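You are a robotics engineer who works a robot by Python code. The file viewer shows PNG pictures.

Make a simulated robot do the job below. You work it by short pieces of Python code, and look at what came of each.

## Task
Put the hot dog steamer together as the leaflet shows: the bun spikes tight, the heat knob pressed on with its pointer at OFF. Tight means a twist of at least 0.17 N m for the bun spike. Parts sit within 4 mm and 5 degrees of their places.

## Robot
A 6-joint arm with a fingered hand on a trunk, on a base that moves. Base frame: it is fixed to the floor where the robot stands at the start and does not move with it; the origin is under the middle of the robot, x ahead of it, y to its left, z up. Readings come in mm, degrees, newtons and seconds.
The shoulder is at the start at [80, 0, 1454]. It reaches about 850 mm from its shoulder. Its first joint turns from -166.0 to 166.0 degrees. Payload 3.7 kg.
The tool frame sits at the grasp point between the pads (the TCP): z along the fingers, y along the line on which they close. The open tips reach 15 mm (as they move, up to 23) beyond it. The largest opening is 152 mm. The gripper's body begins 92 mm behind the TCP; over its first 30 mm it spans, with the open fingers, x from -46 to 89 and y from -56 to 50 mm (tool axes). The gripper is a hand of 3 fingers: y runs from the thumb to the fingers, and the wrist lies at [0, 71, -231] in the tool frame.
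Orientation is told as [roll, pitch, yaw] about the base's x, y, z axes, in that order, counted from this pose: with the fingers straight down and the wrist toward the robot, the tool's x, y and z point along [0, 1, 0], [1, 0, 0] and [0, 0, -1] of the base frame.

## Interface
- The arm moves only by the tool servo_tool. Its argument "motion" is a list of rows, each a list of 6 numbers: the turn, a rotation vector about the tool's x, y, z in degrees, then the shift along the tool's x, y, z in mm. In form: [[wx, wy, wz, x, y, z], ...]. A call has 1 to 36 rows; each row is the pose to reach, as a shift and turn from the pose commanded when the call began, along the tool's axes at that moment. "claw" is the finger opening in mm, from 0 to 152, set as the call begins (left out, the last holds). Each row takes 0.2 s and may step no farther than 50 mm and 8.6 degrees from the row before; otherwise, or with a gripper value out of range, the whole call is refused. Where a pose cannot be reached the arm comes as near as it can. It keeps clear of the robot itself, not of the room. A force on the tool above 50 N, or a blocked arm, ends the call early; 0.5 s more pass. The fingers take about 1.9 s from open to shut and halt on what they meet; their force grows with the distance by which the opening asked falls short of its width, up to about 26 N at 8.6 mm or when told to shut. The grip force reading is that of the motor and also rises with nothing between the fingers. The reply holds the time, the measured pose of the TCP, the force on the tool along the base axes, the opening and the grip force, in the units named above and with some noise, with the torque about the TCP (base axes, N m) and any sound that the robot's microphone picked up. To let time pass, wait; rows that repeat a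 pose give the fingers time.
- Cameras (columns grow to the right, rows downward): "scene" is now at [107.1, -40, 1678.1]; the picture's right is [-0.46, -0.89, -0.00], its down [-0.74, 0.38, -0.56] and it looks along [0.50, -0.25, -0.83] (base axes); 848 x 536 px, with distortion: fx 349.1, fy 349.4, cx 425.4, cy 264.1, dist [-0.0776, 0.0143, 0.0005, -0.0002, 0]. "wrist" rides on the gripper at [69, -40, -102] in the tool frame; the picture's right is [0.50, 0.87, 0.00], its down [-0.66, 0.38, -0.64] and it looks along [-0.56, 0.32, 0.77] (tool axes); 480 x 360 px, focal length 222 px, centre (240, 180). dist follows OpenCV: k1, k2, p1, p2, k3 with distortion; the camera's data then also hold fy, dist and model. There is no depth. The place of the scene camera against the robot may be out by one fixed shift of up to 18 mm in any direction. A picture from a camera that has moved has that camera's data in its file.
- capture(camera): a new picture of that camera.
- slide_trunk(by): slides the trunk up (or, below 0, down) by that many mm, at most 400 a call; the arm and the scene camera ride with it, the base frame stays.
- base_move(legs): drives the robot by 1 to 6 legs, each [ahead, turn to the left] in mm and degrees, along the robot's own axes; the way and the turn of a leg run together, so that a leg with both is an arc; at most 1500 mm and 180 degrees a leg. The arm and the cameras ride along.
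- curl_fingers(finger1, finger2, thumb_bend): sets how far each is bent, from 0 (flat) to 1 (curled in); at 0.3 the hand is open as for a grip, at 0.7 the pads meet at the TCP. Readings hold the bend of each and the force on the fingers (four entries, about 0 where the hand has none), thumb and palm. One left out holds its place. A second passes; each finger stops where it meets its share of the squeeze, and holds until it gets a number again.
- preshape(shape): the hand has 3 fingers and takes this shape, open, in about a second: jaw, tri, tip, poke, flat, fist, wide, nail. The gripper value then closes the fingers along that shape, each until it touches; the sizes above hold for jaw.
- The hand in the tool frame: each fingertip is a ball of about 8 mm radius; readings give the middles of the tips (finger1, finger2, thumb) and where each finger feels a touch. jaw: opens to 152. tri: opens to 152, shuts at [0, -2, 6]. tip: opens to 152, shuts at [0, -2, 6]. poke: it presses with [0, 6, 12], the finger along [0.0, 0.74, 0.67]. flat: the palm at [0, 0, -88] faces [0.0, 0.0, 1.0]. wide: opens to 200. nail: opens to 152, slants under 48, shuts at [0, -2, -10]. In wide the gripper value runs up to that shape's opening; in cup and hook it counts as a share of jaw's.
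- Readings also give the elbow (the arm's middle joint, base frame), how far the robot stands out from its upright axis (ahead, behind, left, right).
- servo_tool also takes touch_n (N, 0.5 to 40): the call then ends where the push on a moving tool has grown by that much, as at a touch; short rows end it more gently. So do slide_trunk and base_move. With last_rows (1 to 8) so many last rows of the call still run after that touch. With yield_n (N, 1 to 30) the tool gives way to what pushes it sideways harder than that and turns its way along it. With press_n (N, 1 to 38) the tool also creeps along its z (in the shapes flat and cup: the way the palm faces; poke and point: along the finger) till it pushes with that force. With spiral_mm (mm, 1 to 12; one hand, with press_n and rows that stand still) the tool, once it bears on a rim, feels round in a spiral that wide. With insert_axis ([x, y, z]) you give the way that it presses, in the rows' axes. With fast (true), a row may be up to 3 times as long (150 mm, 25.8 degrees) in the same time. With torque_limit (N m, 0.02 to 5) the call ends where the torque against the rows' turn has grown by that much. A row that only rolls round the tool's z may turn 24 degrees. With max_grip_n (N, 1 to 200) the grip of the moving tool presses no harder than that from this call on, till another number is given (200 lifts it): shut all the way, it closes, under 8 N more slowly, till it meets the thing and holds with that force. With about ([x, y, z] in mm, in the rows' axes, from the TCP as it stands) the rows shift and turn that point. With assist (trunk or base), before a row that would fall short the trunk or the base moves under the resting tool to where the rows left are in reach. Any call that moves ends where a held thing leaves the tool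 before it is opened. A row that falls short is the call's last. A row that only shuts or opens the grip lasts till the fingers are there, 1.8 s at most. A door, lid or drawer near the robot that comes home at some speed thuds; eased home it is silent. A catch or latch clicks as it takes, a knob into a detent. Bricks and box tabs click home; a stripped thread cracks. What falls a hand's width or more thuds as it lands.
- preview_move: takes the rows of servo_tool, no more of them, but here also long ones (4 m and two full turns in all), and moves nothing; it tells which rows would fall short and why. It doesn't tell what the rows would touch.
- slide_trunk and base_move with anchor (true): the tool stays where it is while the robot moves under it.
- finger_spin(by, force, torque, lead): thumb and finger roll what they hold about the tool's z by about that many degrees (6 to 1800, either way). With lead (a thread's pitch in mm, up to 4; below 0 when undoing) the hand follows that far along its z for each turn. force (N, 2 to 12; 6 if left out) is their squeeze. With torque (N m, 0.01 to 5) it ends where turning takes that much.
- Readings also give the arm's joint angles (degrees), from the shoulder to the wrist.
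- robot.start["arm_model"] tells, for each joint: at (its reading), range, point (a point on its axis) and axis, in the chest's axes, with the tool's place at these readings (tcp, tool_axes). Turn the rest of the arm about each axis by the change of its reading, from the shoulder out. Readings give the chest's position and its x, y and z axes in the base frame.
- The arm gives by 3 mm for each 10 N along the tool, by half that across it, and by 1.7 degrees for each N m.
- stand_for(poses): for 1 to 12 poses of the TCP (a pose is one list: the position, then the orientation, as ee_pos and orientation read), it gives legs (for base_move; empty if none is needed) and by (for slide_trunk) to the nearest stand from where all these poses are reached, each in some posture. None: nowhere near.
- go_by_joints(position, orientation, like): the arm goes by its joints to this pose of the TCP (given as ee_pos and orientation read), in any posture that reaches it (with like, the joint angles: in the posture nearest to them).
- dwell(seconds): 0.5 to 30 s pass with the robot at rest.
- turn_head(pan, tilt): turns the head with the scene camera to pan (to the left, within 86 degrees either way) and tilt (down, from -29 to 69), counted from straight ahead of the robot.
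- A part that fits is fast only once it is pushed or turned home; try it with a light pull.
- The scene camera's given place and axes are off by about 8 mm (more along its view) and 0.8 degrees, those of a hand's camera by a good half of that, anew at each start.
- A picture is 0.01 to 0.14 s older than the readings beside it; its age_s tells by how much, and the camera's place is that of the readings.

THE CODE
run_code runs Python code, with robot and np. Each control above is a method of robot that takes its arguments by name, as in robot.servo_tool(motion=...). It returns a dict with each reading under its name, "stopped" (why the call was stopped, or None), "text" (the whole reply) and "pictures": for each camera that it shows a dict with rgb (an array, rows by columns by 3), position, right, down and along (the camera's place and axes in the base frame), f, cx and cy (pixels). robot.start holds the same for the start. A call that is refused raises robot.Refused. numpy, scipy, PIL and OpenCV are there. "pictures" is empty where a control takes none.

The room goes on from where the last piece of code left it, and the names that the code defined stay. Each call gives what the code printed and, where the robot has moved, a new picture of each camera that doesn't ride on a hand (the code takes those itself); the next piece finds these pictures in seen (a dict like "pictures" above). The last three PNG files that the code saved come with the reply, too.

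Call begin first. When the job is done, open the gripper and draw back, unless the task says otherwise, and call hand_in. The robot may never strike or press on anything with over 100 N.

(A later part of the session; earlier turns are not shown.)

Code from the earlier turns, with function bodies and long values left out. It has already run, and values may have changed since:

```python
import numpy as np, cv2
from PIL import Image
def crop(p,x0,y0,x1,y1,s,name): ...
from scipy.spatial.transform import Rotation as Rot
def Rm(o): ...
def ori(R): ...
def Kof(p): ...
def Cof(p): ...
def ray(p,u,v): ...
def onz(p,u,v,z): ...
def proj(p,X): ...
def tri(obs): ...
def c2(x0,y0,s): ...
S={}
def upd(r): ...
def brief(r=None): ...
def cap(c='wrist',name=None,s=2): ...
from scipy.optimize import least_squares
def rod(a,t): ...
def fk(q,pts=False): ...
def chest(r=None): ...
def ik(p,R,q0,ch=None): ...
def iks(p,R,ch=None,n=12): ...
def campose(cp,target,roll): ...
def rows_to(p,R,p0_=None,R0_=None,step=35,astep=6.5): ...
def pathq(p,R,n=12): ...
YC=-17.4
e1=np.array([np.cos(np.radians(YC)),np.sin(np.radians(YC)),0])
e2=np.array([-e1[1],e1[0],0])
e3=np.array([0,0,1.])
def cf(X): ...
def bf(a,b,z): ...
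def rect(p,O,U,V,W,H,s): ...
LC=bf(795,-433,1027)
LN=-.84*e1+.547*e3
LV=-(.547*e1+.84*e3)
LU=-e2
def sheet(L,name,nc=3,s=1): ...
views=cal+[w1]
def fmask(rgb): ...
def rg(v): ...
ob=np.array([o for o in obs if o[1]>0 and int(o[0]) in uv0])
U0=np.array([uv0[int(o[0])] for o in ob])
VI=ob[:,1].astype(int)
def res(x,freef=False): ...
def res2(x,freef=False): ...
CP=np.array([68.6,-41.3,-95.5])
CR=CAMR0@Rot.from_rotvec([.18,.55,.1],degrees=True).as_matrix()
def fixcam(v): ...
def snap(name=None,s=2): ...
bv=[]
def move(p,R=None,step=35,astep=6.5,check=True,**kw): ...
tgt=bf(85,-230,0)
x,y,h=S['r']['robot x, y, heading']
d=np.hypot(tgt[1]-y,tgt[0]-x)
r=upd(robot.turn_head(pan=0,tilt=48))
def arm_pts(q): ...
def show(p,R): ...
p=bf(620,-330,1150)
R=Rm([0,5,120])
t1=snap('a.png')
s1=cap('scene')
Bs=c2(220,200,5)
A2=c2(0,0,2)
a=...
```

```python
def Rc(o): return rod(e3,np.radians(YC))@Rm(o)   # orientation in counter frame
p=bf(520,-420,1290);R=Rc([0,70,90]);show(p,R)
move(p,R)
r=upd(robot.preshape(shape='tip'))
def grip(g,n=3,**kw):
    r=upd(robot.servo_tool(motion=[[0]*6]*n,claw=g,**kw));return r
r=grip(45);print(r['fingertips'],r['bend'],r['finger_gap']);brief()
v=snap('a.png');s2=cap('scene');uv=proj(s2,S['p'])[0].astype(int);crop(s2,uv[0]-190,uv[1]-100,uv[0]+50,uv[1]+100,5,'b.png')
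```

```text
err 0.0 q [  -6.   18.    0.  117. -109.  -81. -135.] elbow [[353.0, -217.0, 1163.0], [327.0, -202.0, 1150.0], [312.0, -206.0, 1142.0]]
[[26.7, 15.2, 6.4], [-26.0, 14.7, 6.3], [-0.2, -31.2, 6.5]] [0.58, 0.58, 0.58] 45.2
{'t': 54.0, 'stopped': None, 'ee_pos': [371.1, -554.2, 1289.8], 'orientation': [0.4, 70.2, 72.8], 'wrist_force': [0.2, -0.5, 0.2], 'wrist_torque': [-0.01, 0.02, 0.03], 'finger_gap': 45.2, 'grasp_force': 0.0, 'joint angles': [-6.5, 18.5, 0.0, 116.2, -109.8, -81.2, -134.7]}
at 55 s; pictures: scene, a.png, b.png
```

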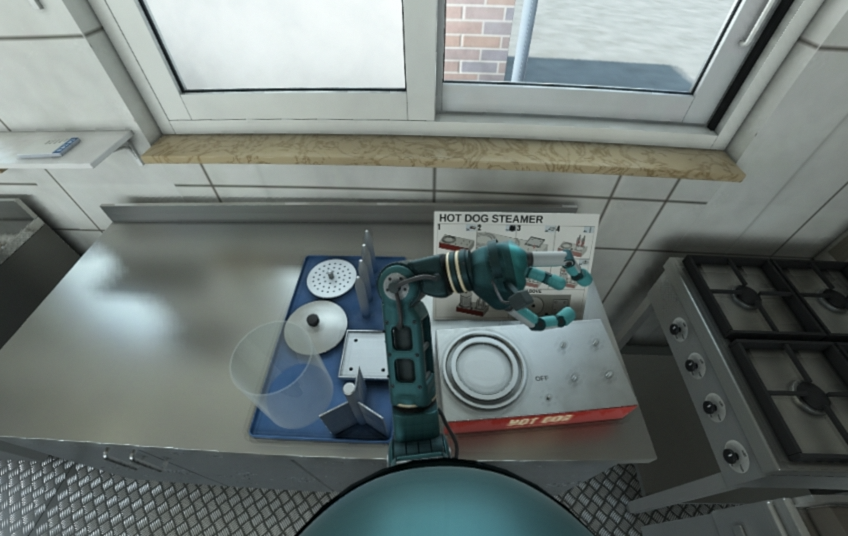

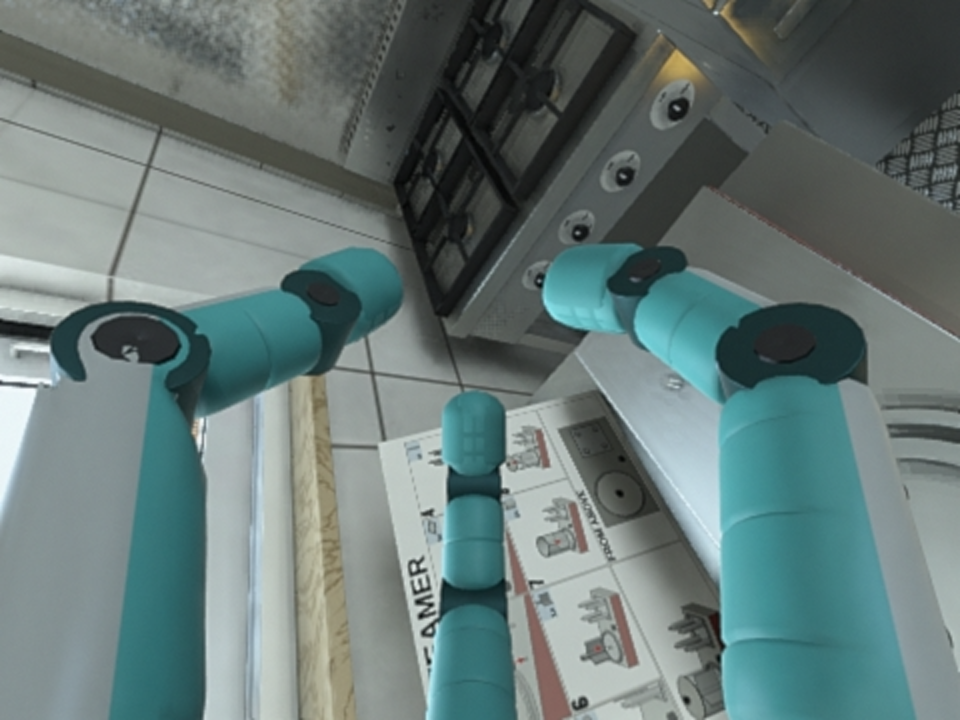

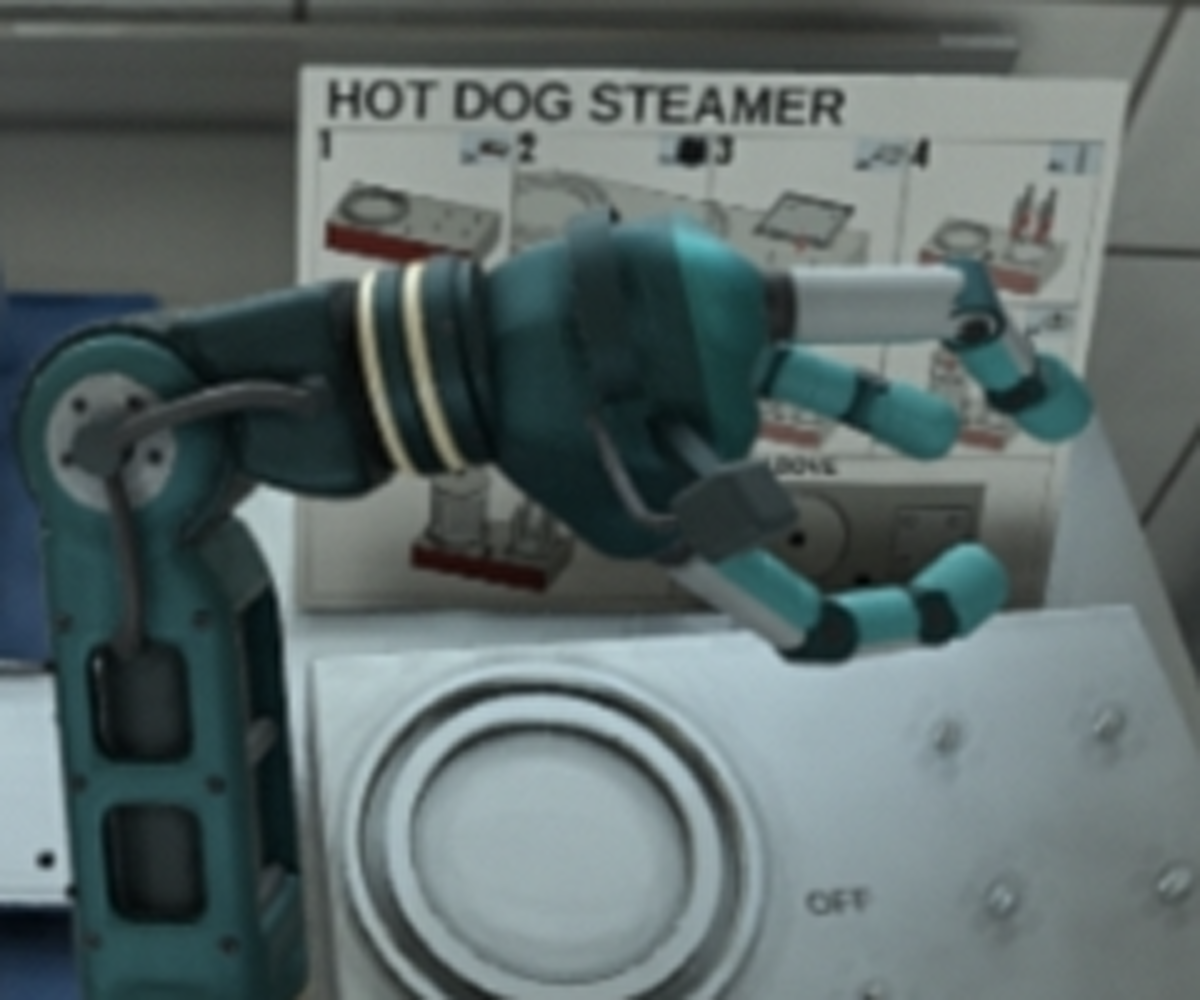

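```python
def tcam(): return dict(position=CP,right=CR[:,0],down=CR[:,1],along=CR[:,2],f=222.2,cx=240.,cy=180.)
def onplane(p,u,v,X0,n):
    o,r=ray(p,u,v);return o+r*(((np.array(X0)-o)@n)/(r@n))
f1=np.array([np.cos(np.radians(30)),.5,0]);n1=np.array([.5,-f1[0],0]);th=np.array([0,-1.,0]);nt=np.array([1.,0,0])
for nm,(u,vv),d,n,off in [('f1 j2',(785,343),f1,n1,10),('f1 j3',(643,268),f1,n1,9),('th j2',(135,340),th,nt,10),('th j3',(322,291),th,nt,9),('f1 out',(864,345),f1,n1,9),('f1 in',(718,360),f1,n1,9)]:
    X=onplane(tcam(),u/2,vv/2,n*off,n);print(nm,X@d,X[2])
for nm,(u,vv),d,n,off in [('open f1 j2',(910,337),f1,n1,10),('f1 j3',(843,199),f1,n1,9),('th j3',(92,197),th,nt,9)]:
    X=onplane(tcam(),u/2,vv/2,n*off,n);print(nm,X@d,X[2])
im=cv2.resize(v['rgb'],None,fx=3,fy=3,interpolation=cv2.INTER_CUBIC)
for t in r['fingertips']:
    c=proj(tcam(),t)[0];rr=8*222/((np.array(t)-CP)@CR[:,2]);cv2.circle(im,tuple((c*3+1).astype(int)),int(rr*3),(255,0,0),1)
    t2=dict(tcam());t2['position']=np.array([68.7,-40,-103.6]);c=proj(t2,t)[0];cv2.circle(im,tuple((c*3+1).astype(int)),int(rr*3),(255,255,0),1)
Image.fromarray(im[300:800,350:1100]).save('a.png')
```

```text
f1 j2 59.17508758315516 -41.79111861887983
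f1 j3 47.34255765015391 -5.390809410334612
th j2 64.17996864978845 -44.123204418934804
th j3 44.67980068213739 -13.12780832506111
f1 out 67.19651529082586 -46.31384269421053
f1 in 50.00388208101407 -39.359260959225516
open f1 j2 71.41252912861722 -48.37302461534032
f1 j3 83.7753235515761 -12.218900580833491
th j3 86.09713186062132 -15.217791640264991
at 55 s; pictures: a.png
```

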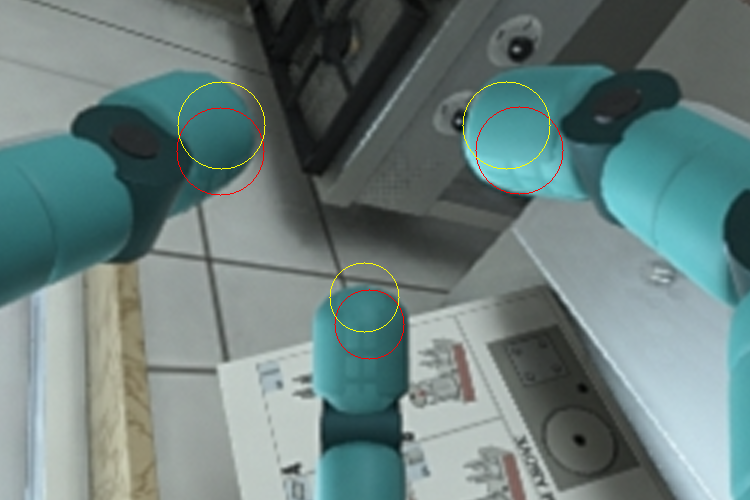

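```python
CP=np.array([69.3,-40.0,-95.5])
for vv_ in views+bv+[t1]: fixcam(vv_)
grip(90)
p=bf(520,-470,1090);R=Rc([0,0,110]);show(p,R);move(p,R)
k1=snap('a.png')
print(cf(onz(k1,240,180,972)))
p=bf(500,-475,1030);R=Rc([0,0,90]);show(p,R);move(p,R);k2=snap('b.png',3);brief()
```

```text
err 0.0 q [  30.   23.    0.  114.  -26. -103. -152.] elbow [[314.0, -222.0, 1143.0], [318.0, -258.0, 1146.0], [317.0, -304.0, 1154.0]]
[ 584.74 -393.68  972.  ]
err 0.0 q [  30.   18.    0.  107.  -35. -100. -133.] elbow [[309.0, -300.0, 1149.0], [300.0, -295.0, 1145.0], [294.0, -291.0, 1141.0]]
{'t': 61.0, 'stopped': None, 'ee_pos': [336.4, -600.9, 1029.9], 'orientation': [-0.1, -0.1, 72.9], 'wrist_force': [0.1, -0.1, 0.4], 'wrist_torque': [0.01, 0.03, -0.01], 'finger_gap': 89.2, 'grasp_force': 0.0, 'joint angles': [29.8, 17.8, 0.0, 106.7, -34.8, -100.3, -132.7]}
at 61 s; pictures: scene, a.png, b.png
```

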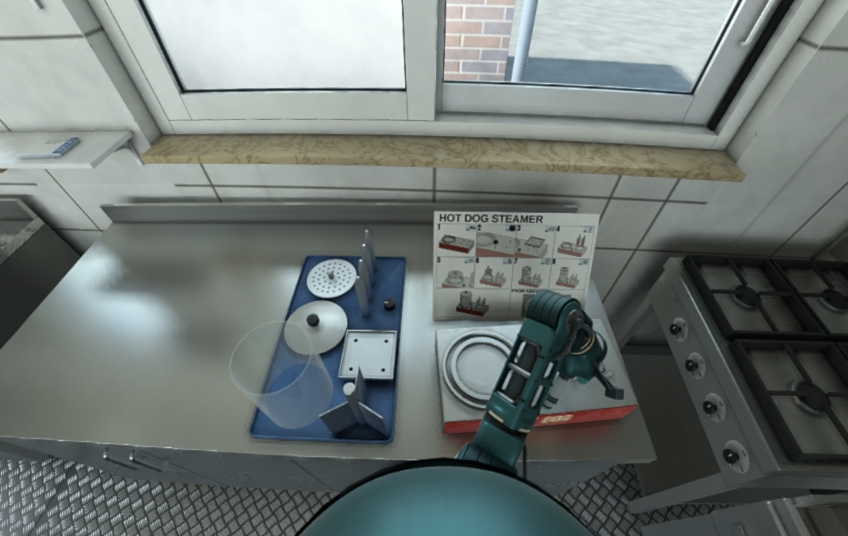

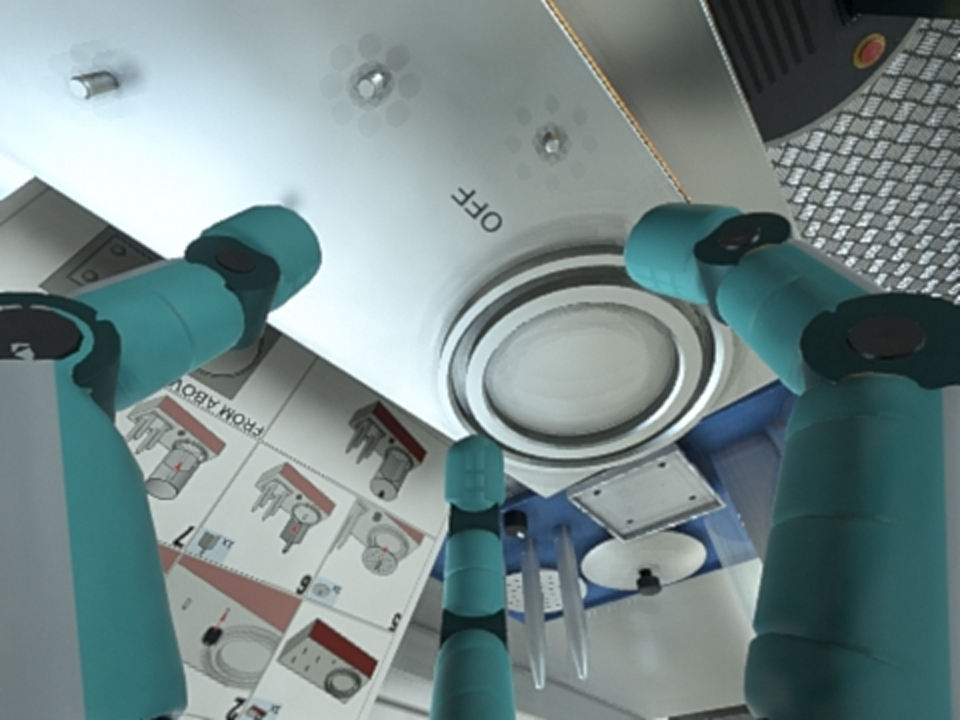

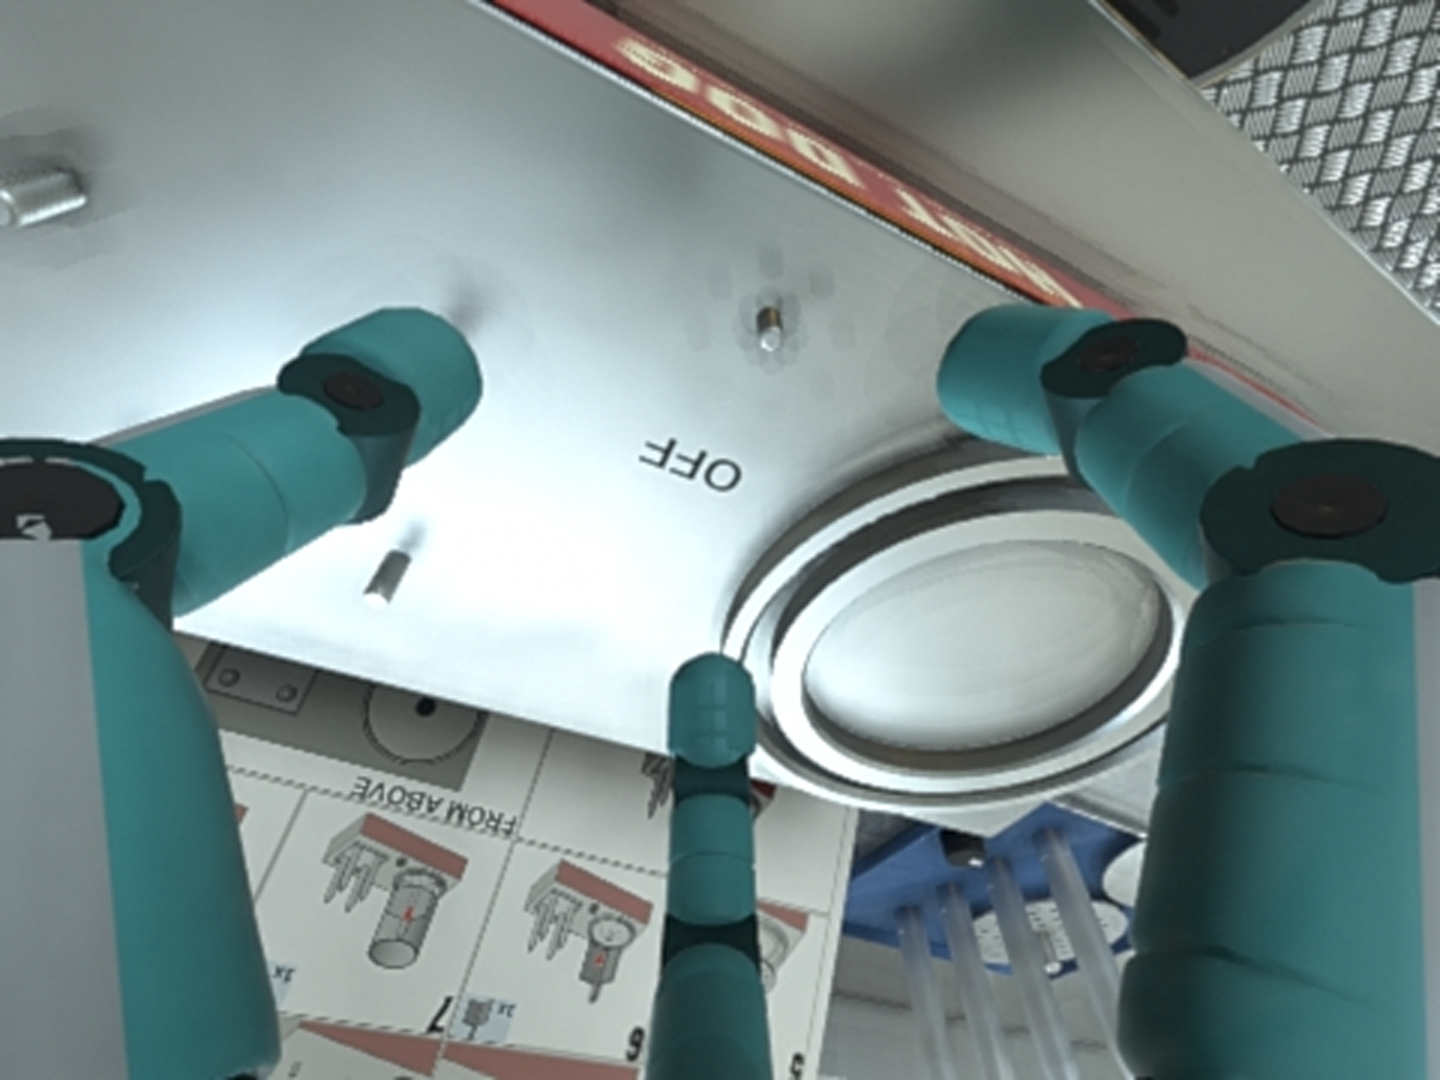

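```python
ks=[k1,k2]
grip(130)
for pos,o in [((490,-470,1015),(0,0,125)),((500,-480,1015),(0,0,65)),((560,-560,1030),(0,0,120)),((570,-560,1030),(0,0,60)),((560,-600,1050),(0,0,90))]:
    p=bf(*pos);R=Rc(o);show(p,R)
    try: move(p,R);ks.append(snap())
    except RuntimeError: pass
def ortho(v,x0,x1,y0,y1,z,s):  # counter frame; up=+x, left=+y
    return rect(v,bf(x1,y1,z),-e2,-e1,y1-y0,x1-x0,s)
def grid(im,x0,x1,y0,y1,s,st=20):
    im=im.copy()
    for x in range(int(np.ceil(x0/st))*st,int(x1)+1,st):
        yy=int((x1-x)*s);cv2.line(im,(0,yy),(8,yy),(255,0,0),1);cv2.putText(im,str(x),(9,yy+4),0,.4,(255,0,0),1)
    for y in range(int(np.ceil(y0/st))*st,int(y1)+1,st):
        xx=int((y1-y)*s);cv2.line(im,(xx,0),(xx,8),(255,0,0),1);cv2.putText(im,str(y),(xx-18,20),0,.4,(255,0,0),1)
    return im
def orthos(L,box,z,s,name,nc=3,st=20): sheet([grid(ortho(v,*box,z,s),*box,s,st) for v in L],name,nc)
orthos(ks,(440,690,-660,-430),972,2,'a.png',3,40)
sheet(ks[2:],'b.png')
```

```text
err 0.0 q [  35.   11.    0.  114.  -13.  -86. -163.] elbow [[279.0, -286.0, 1135.0], [266.0, -282.0, 1130.0], [254.0, -280.0, 1127.0]]
err 0.0 q [  29.   22.    0.   97.  -43. -110. -111.] elbow [[271.0, -283.0, 1132.0], [291.0, -290.0, 1140.0], [313.0, -299.0, 1151.0]]
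err 0.0 q [  39.   29.    0.   88.  -14.  -79. -160.] elbow [[317.0, -310.0, 1156.0], [321.0, -325.0, 1163.0], [328.0, -345.0, 1174.0]]
err 0.0 q [  34.   41.    0.   65.  -41. -101. -102.] elbow [[344.0, -346.0, 1184.0], [364.0, -350.0, 1200.0], [385.0, -359.0, 1222.0]]
err 0.0 q [  39.   38.    0.   75.  -30.  -87. -134.] elbow [[376.0, -361.0, 1215.0], [368.0, -366.0, 1211.0], [360.0, -372.0, 1209.0]]
at 75 s; pictures: scene, a.png, b.png
```

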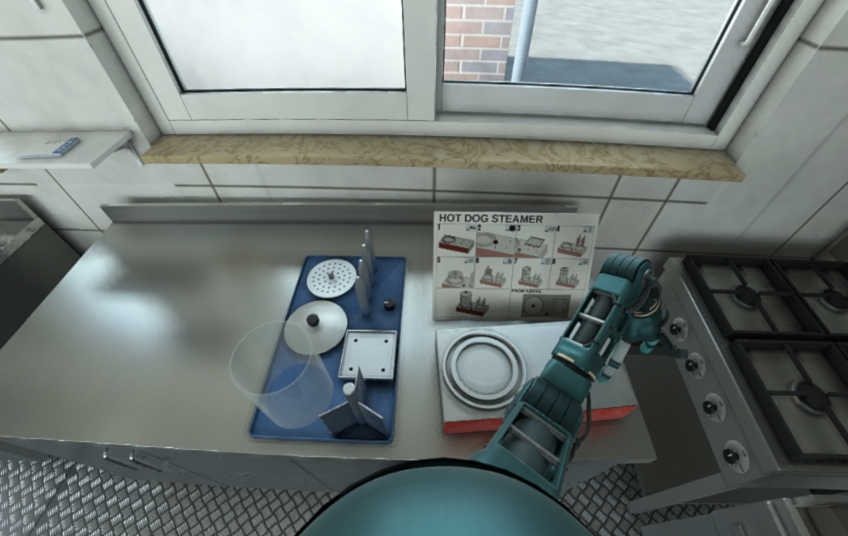

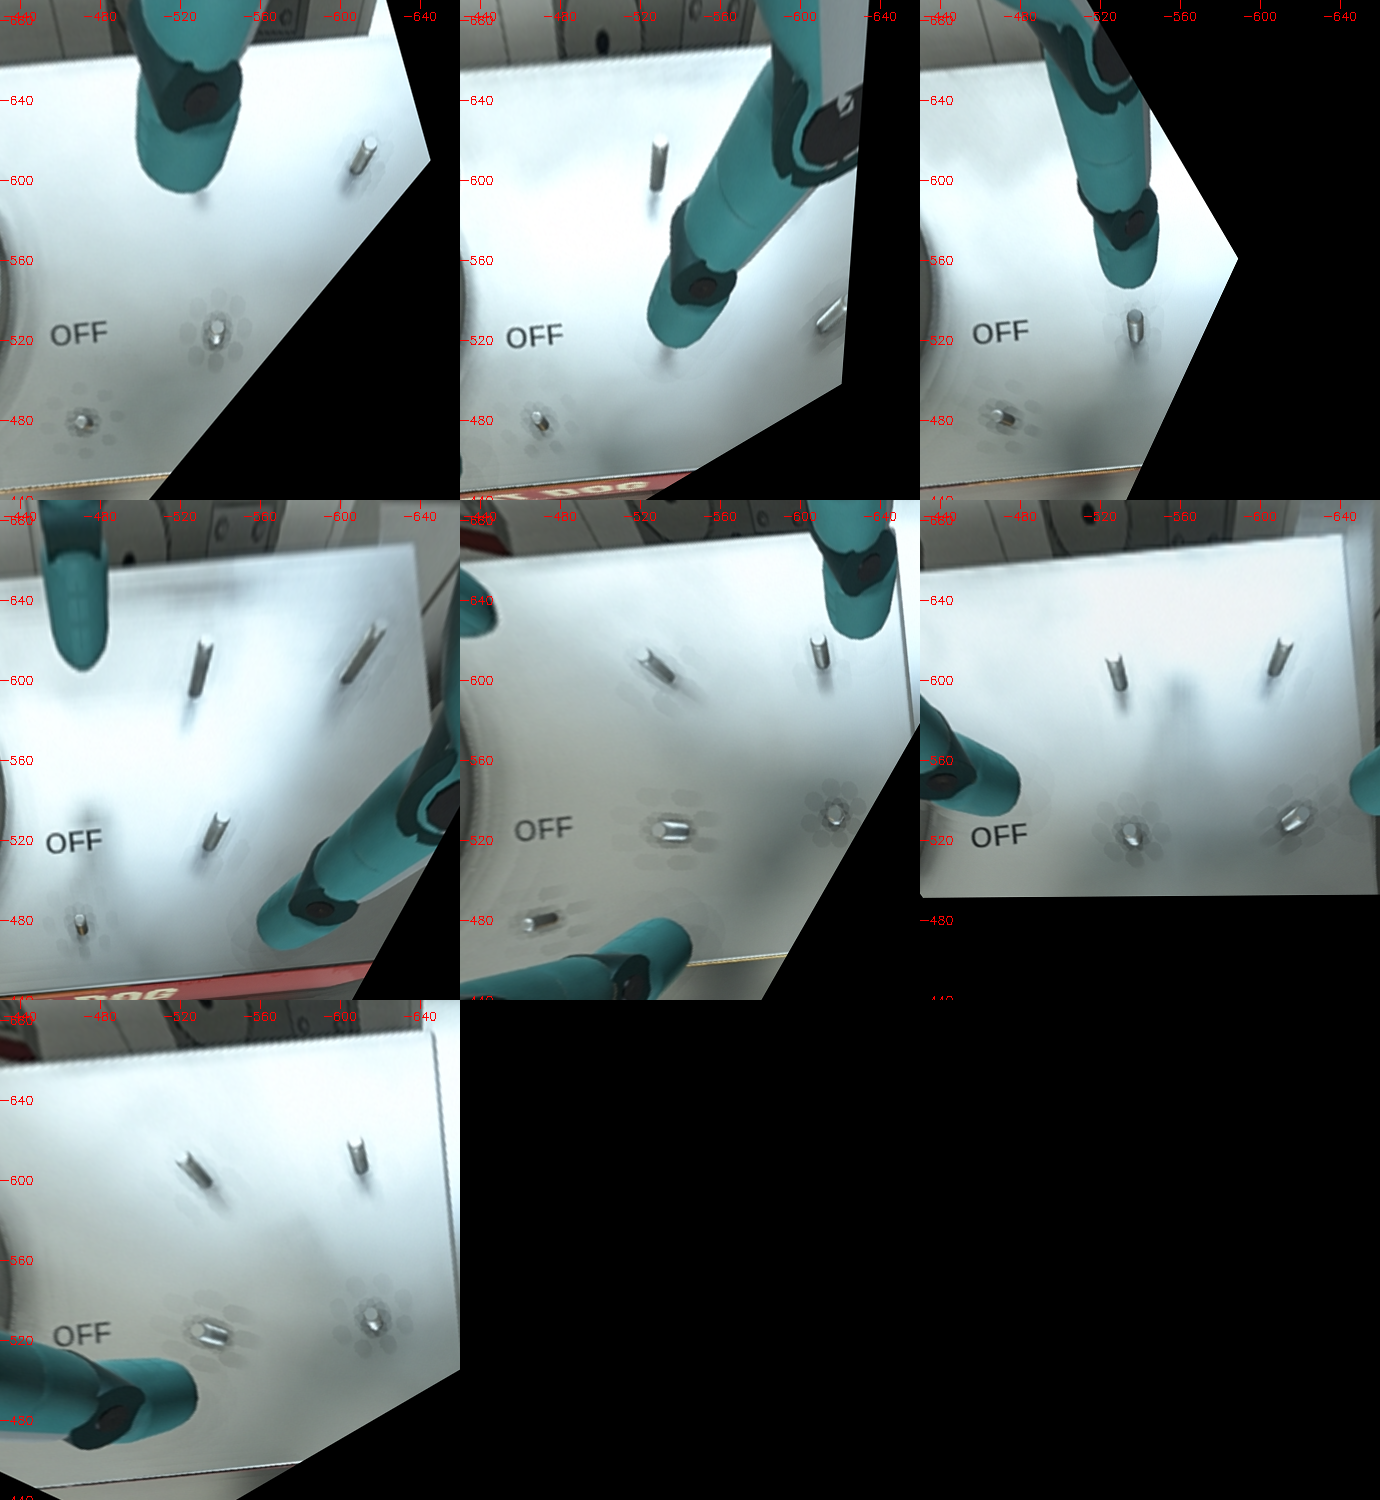

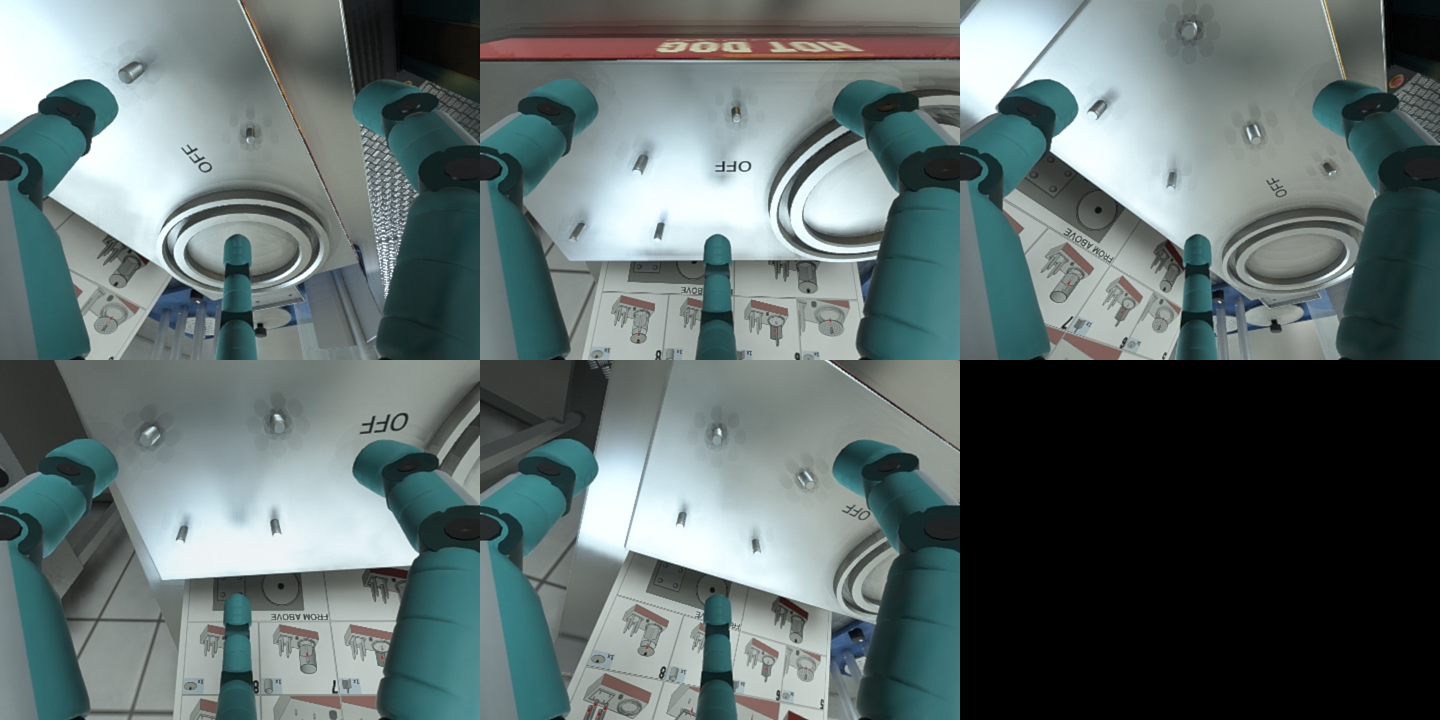

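```python
def zoom(v,X,h=12,s=8,mark=True):
    uv=proj(v,X)[0]
    Mx=np.array([[1/s,0,uv[0]-h],[0,1/s,uv[1]-h]])
    im=cv2.warpAffine(v['rgb'],Mx,(2*h*s,2*h*s),flags=cv2.INTER_CUBIC|cv2.WARP_INVERSE_MAP)
    if mark:
        c=h*s
        for a,b in [((c,0),(c,14)),((c,2*c-14),(c,2*c)),((0,c),(14,c)),((2*c-14,c),(2*c,c))]: cv2.line(im,a,b,(255,0,0),1)
        cv2.circle(im,(c,c),1,(255,0,0),-1)
    im[0]=0;im[:,0]=0
    return im
F=dict(sh=bf(479,-473,982),FL=bf(521,-538,988),FR=bf(529,-617,988),BL=bf(600,-531,988),BR=bf(608,-610,988),O=bf(522,-460,970))
sheet([zoom(v,X,12,8) for X in F.values() for v in ks],'a.png',7)
```

```text
at 75 s; pictures: a.png
```

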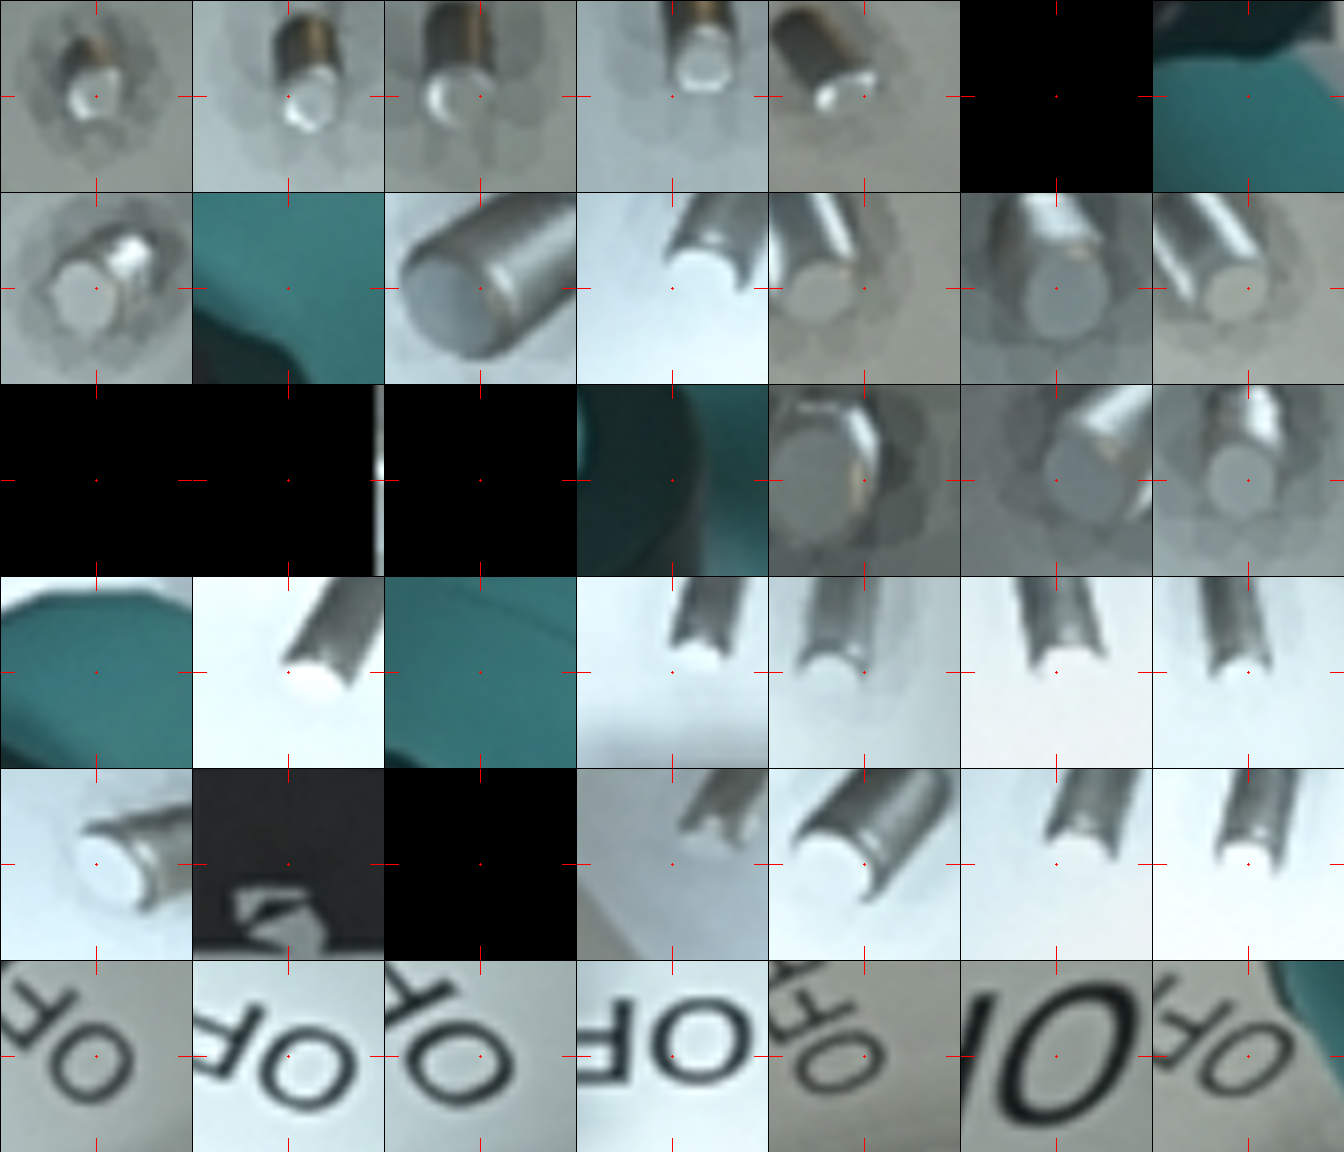

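```python
meas=dict(sh={0:(95,94),1:(310,102),2:(461,98),3:(703,64),4:(847,95)},
FL={0:(84,298),2:(449,306),3:(703,273),4:(818,292),5:(1066,298),6:(1234,294)},
FR={4:(810,485),5:(1084,478),6:(1241,480)},
BL={1:(316,680),3:(700,657),4:(831,672),5:(1069,668),6:(1240,674)},
BR={0:(113,870),3:(712,838),4:(832,868),5:(1080,854),6:(1247,862)},
O={0:(92,1063),1:(308,1068),2:(460,1064),3:(702,1040),4:(840,1063),5:(1068,1054),6:(1246,1060)})
PO=[]
for j,(n,X) in enumerate(F.items()):
    for i,(x,y) in meas[n].items():
        PO.append((j,i,*(proj(ks[i],X)[0]+[(x-192*i-96)/8,(y-192*j-96)/8])))
PO=np.array(PO);X0=np.array(list(F.values()))
def resall(x,wl=.25,given=False):
    dr=Rot.from_rotvec(x[3:6],degrees=True).as_matrix()
    cp=CP+x[:3];cr=CR@dr;f=222.2
    n=LN+x[6]*LU/100+x[7]*LV/100;c0=LC+LN*x[8]
    P=np.array([v['tp']+v['tR']@cp for v in views]);RR=np.array([v['tR']@cr for v in views])
    d=np.c_[(U0-[240,180])/f,np.ones(len(U0))]@RR[0].T
    X=P[0]+d*(((c0-P[0])@n)/(d@n))[:,None]
    c=np.einsum('nij,ni->nj',RR[VI],X-P[VI])
    r1=(c[:,:2]/c[:,2:]*f+[240,180]-ob[:,2:]).ravel()*wl
    X=X0+x[9:].reshape(-1,3);I=PO[:,1].astype(int)
    P=np.array([v['tp']+v['tR']@cp for v in ks]);RR=np.array([v['tR']@cr for v in ks])
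    c=np.einsum('nij,ni->nj',RR[I],X[PO[:,0].astype(int)]-P[I])
    r2=(c[:,:2]/c[:,2:]*f+[240,180]-PO[:,2:]).ravel()
    return np.r_[r1,r2,x[:3]*.05,x[3:6]*.5]
for wl in (.01,.25):
    x0=np.zeros(27);x0[7]=4.7;x0[8]=-24
    so=least_squares(resall,x0,args=(wl,));r2=so.fun[-6-2*len(PO):-6].reshape(-1,2)
    print(CP+so.x[:3],so.x[3:9],r2.std(),so.fun[:2*len(ob)].std()/wl)
    print([cf(X) for X in X0+so.x[9:].reshape(-1,3)]);print([r2[PO[:,1]==i].mean(0) for i in range(7)])
for v in ks: 
    c,C=chest();a,b=fk(np.array(v['q']));print(v['tp']-(C@a+c),Rot.from_matrix(v['tR']@(C@b).T).as_rotvec(degrees=True))
```

```text
[ 69.56 -36.26 -96.78] [ -0.41  -0.66  -0.18   3.28  -0.49 -22.22] 0.5629460039172046 1.7727981115878675
[array([ 480.56, -468.51,  980.6 ]), array([ 524.73, -535.06,  986.81]), array([ 532.2 , -614.87,  986.11]), array([ 605.28, -527.33,  986.87]), array([ 612.12, -607.78,  986.84]), array([ 525.83, -454.98,  968.08])]
[array([0.11, 0.84]), array([-0.75, -1.21]), array([ 0.19, -0.08]), array([0.01, 0.46]), array([ 0.12, -0.29]), array([0.34, 0.02]), array([-0.41, -0.07])]
[ 67.92 -36.99 -92.08] [  0.08  -0.34  -0.06  -0.21   4.25 -24.29] 0.6602301381471947 0.5341873563205571
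[array([ 480.6 , -469.09,  975.55]), array([ 524.79, -535.46,  981.6 ]), array([ 532.39, -615.34,  980.81]), array([ 605.51, -527.55,  980.57]), array([ 612.63, -608.2 ,  980.35]), array([ 525.42, -455.52,  963.08])]
[array([0.13, 1.24]), array([-0.74, -1.13]), array([ 0.69, -0.49]), array([-0.05,  0.83]), array([ 0.41, -0.55]), array([0.4 , 0.13]), array([-0.59,  0.1 ])]
[-1.49 -0.71 -0.23] [ 0.03 -0.04 -0.13]
[-0.23  0.63  0.26] [ 0.01 -0.01  0.05]
[-0.36  0.23 -0.39] [-0.01 -0.13 -0.1 ]
[-1.16 -0.66 -0.76] [-0.1   0.1   0.01]
[-0.61 -0.92  1.15] [-0.   -0.01  0.02]
[-0.9  -0.71 -0.66] [-0.07  0.1   0.08]
[-1.33 -0.33  0.76] [-0.1   0.04  0.05]
at 75 s; pictures: none, as the robot has not moved
```

```python
move(bf(590,-480,1030),Rc([0,0,95]));r=grip(8);print(r['fingertips'])
move(bf(590,-480,998))
r=move(bf(590,-480,968),step=2,touch_n=2);brief();print(cf(S['p']))
r=upd(robot.dwell(seconds=.5));brief();print(r['fingertips'],r['finger forces'])
vt=snap('a.png')
move(bf(590,-480,1030))
```

```text
[[11.1, 5.7, 6.2], [-10.2, 5.7, 6.6], [0.0, -11.9, 7.1]]
STOPPED stopped in row 11: the force on the tool changed by as much as was asked; the commanded pose now lies on the row's line, as far along as the tool got
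{'t': 83.3, 'stopped': "stopped in row 11: the force on the tool changed by as much as was asked; the commanded pose now lies on the row's line, as far along as the tool got", 'ee_pos': [417.6, -633.9, 980.3], 'orientation': [0.1, -0.2, 77.4], 'wrist_force': [0.0, -0.3, -0.2], 'wrist_torque': [0.01, 0.01, 0.01], 'finger_gap': 8.4, 'grasp_force': 0.0, 'joint angles': [25.5, 27.9, 0.0, 78.8, -34.1, -85.7, -122.9]}
[ 588.05 -480.01  980.3 ]
{'t': 83.8, 'stopped': None, 'ee_pos': [417.6, -633.9, 980.3], 'orientation': [-0.1, -0.3, 77.3], 'wrist_force': [-1.4, 0.1, 0.2], 'wrist_torque': [-0.04, 0.03, 0.0], 'finger_gap': 8.4, 'grasp_force': 0.0, 'joint angles': [25.5, 27.9, 0.0, 78.8, -34.1, -85.6, -122.9]}
[[11.1, 5.7, 6.2], [-10.2, 5.7, 6.6], [0.5, -13.8, 6.0]] [0.1, 0.0, 0.0, 0.0, 0.1, 0.1]
at 85 s; pictures: scene, a.png
```

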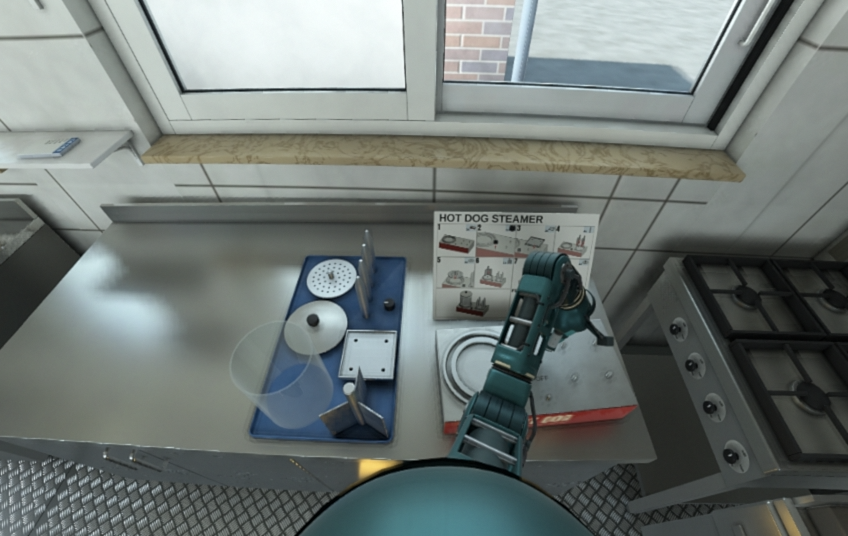

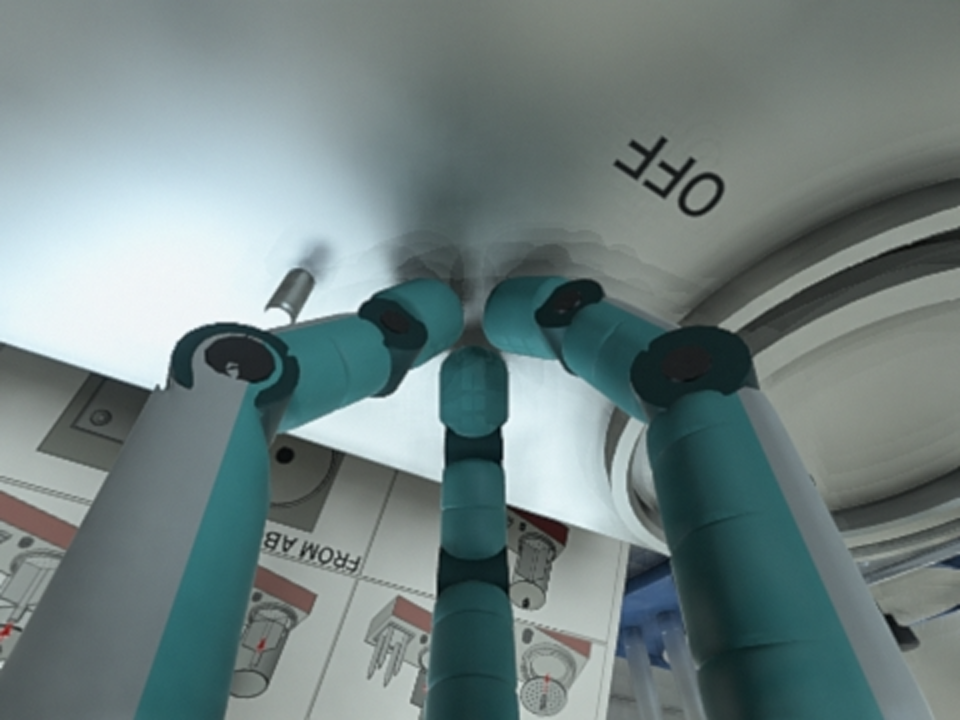

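```python
def res3(x):
    r=resall(x,.08)
    cr=CR@Rot.from_rotvec(x[3:6],degrees=True).as_matrix();cp=CP+x[:3]
    def u(X): c=cr.T@(np.array(X)-cp);return 240+222.2*c[0]/c[2]
    return np.r_[r,(X0[5,2]+x[26]-966)*3,(u([0,0,6])-236.8)*3,(u([-52,30,6])-237)*3,(u([-52,30,-40])-237)*1]
so=least_squares(res3,x0);r2=so.fun[-10-2*len(PO):-10].reshape(-1,2)
print(CP+so.x[:3],so.x[3:9],r2.std(),so.fun[:2*len(ob)].std()/.08,so.fun[-4:])
FX=dict(zip(F,X0+so.x[9:].reshape(-1,3)));print({k:cf(X) for k,X in FX.items()});print([r2[PO[:,1]==i].mean(0) for i in range(7)])
CP=CP+so.x[:3];CR=CR@Rot.from_rotvec(so.x[3:6],degrees=True).as_matrix()
for vv_ in views+bv+[t1,vt]+ks: fixcam(vv_)
print(cf(onz(vt,701/2,194/2,966)))
# views of the knob
grip(110)
move(bf(600,-330,1130),Rc([0,0,140]))
kv=[]
for pos,o in [((700,-190,1130),(0,0,160)),((740,-170,1100),(0,0,140))]:
    p=bf(*pos);R=Rc(o);show(p,R)
    try: move(p,R);kv.append(snap())
    except RuntimeError: pass
sheet(kv,'a.png',2,1.6)
```

```text
[ 67.44 -37.75 -93.98] [  0.03  -0.14   0.04   0.29   3.21 -23.4 ] 0.7023015591428069 0.6541325211023511 [-0.19 -1.02  0.01 -0.23]
{'sh': array([ 480.78, -469.34,  977.94]), 'FL': array([ 525.01, -535.55,  983.62]), 'FR': array([ 532.62, -615.46,  982.95]), 'BL': array([ 605.72, -527.68,  982.53]), 'BR': array([ 612.95, -608.2 ,  981.96]), 'O': array([ 525.37, -455.99,  965.94])}
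[array([-0.16,  1.04]), array([-0.82, -1.01]), array([ 0.72, -0.55]), array([0.1 , 1.04]), array([ 0.52, -0.7 ]), array([0.67, 0.19]), array([-0.56,  0.  ])]
[ 524.39 -456.29  966.  ]
err 0.0 q [  -6.   40.    0.   91.  -17.  -94. -160.] elbow [[380.0, -233.0, 1182.0], [397.0, -214.0, 1196.0], [415.0, -194.0, 1215.0]]
err 0.0 q [ -10.   47.    0.   69.  -30.  -88. -136.] elbow [[422.0, -188.0, 1223.0], [430.0, -180.0, 1234.0], [440.0, -172.0, 1248.0]]
at 93 s; pictures: scene, a.png
```

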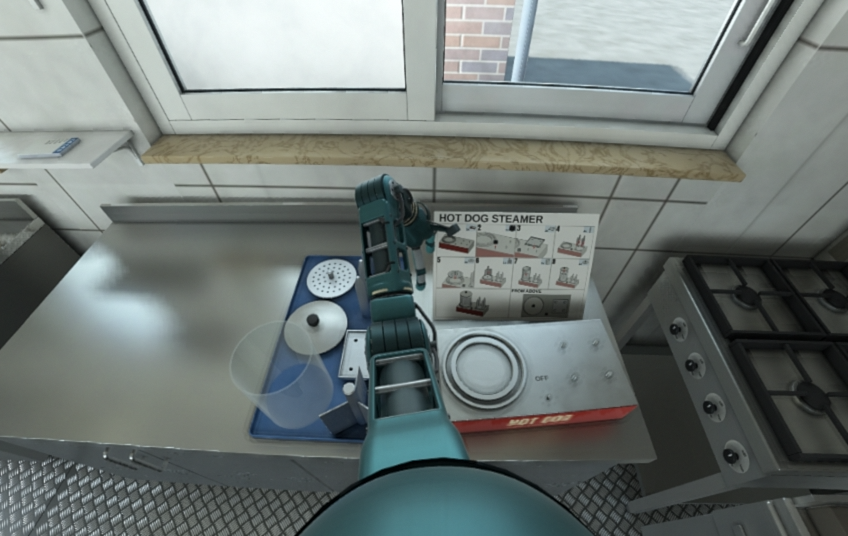

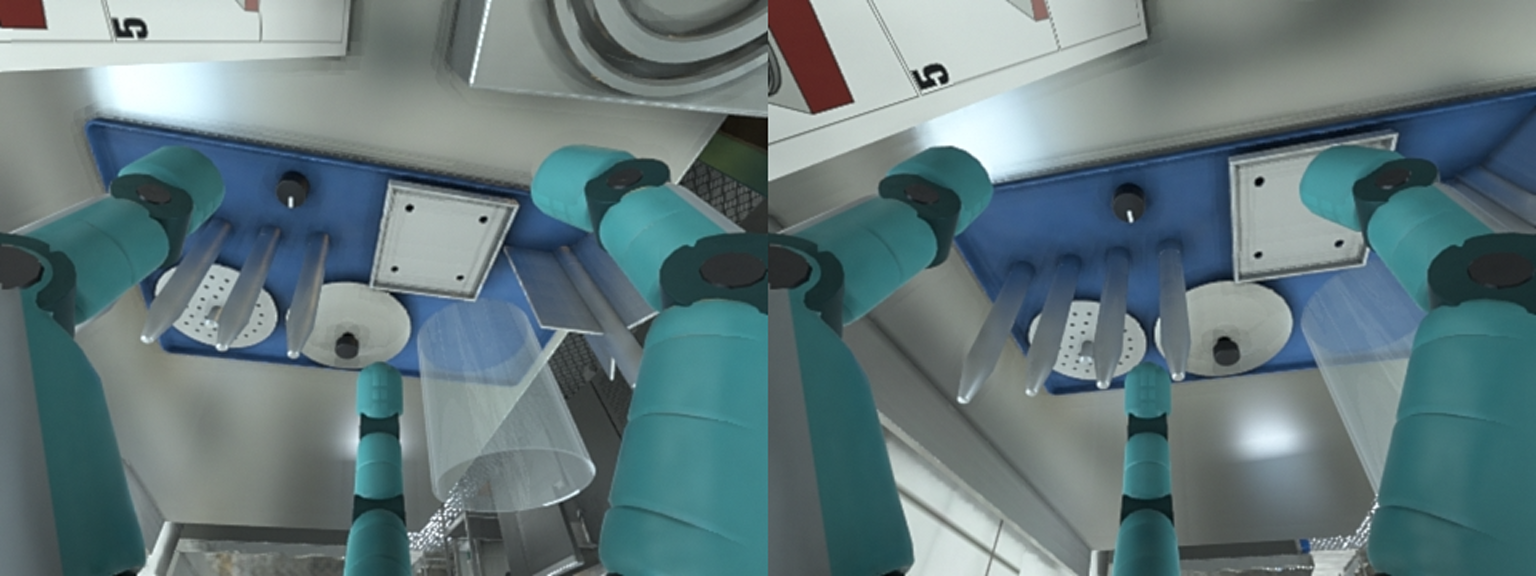

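```python
FD=[np.array([.866,.5,0]),np.array([-.866,.5,0]),np.array([0,-1.,0])]
def seg(a,b,r,n=5): return [np.r_[np.array(a)+(np.array(b)-np.array(a))*t,r] for t in np.linspace(0,1,n)]
def handsph(g):
    j2=np.interp(g,[0,45,152,200],[54,62,73,80]);j3=np.interp(g,[0,45,152,200],[25,46,86,105]);L=[]
    for d in FD:
        L+=seg(d*40+[0,0,-95],d*j2+[0,0,-45],11,7)+seg(d*j2+[0,0,-45],d*j3+[0,0,-11],10.5)+seg(d*j3+[0,0,-11],d*(g/2+8)+[0,0,6],8.5,4)
    for a in range(0,360,30):
        for z in (-103,-125): L.append(np.r_[34*np.cos(np.radians(a)),34*np.sin(np.radians(a)),z,16])
    L.append(np.r_[0,0,-115,27]);L+=seg([40,-23,-125],[72,-42,-110],17,3)+seg([0,15,-155],[0,71,-231],42,4)
    return np.array(L)
OBS={}
def cyl(x,y,r,z0,z1): return lambda P:np.linalg.norm(np.maximum(np.c_[np.hypot(P[:,0]-x,P[:,1]-y)-r,np.maximum(P[:,2]-z1,z0-P[:,2])],0),axis=1)
def box(c,Rb,h): return lambda P:np.linalg.norm(np.maximum(np.abs((P-c)@Rb)-h,0),axis=1)
Cc=np.array([e1,e2,e3])
LCc=cf(LC-23.4*LN)
OBS['leaf']=box(LCc,np.array([[0,1,0],[.547,0,.837],[-.837,0,.547]]).T,np.array([210,152,4]))
OBS['steamer']=box(np.array([557,-455,935.]),rod(e3,np.radians(5.5)),np.array([102,198,33]))
OBS['counter']=box(np.array([750,0,800.]),np.eye(3),np.array([375,900,100]))
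OBS['sill']=box(np.array([1150,0,1200.]),np.eye(3),np.array([150,900,60]))
for i,x in enumerate((742,795,848,903)): OBS['sp%d'%i]=cyl(x,-50,13,900,1054)
OBS['glass']=cyl(515,72,78,900,1100);OBS['divpost']=cyl(460,-80,13,900,1092);OBS['divfin']=cyl(460,-80,74,900,1025)
def clear(p,R,q,g,extra=None,skip=()):
    H=handsph(g)
    if extra is not None: H=np.vstack([H,extra])
    W=np.c_[H[:,:3]@R.T+p,H[:,3]];A_=arm_pts(q)
    W=np.vstack([W,seg(A_[1],A_[2],58,6),seg(A_[2],A_[4],48,6)]);P=W[:,:3]@Cc.T;out={}
    for n,f in OBS.items():
        if n in skip: continue
        d=f(P)-W[:,3];k=d.argmin();out[n]=(round(float(d[k])),'arm' if k>=len(H) else 'h%d'%k)
    return out
def show(p,R,g=None,extra=None,skip=(),n=10,pr=True):
    g=S['r']['finger_gap'] if g is None else g
    pq=pathq(p,R,n);best={}
    for q,e,d in pq:
        c,C=chest();a,b=fk(q)
        for k,v_ in clear(C@a+c,C@b,q,g,extra,skip).items():
            if k not in best or v_[0]<best[k][0]: best[k]=v_
    err=max(e for q,e,d in pq)
    if pr: print('err',round(err,1),'q',pq[-1][0].round().astype(int).tolist(),'dq',round(max(d for q,e,d in pq)),{k:v_ for k,v_ in best.items() if v_[0]<40})
    return err,min(v_[0] for v_ in best.values())
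def go(pos,o,minc=8,extra=None,skip=(),**kw):
    p=bf(*pos);R=S['R'] if o is None else (Rc(o) if len(np.shape(o))==1 else o)
    e,c=show(p,R,extra=extra,skip=skip)
    if e>3 or c<minc: raise RuntimeError('refused by own check')
    return move(p,R,check=False,**kw)
for pos,o in [((690,-130,1100),(0,0,105)),((620,-90,1120),(0,0,125))]:
    try: go(pos,o);kv.append(snap())
    except RuntimeError as e: print(e)
sheet(kv[2:],'a.png',2,1.6)
```

```text
err 0.0 q [-17, 47, 0, 68, -43, -111, -105] dq 3 {'sp0': (38, 'h31')}
err 1.4 q [-24, 37, 0, 95, -44, -115, -125] dq 4 {'sp0': (39, 'h31')}
at 96 s; pictures: scene, a.png
```

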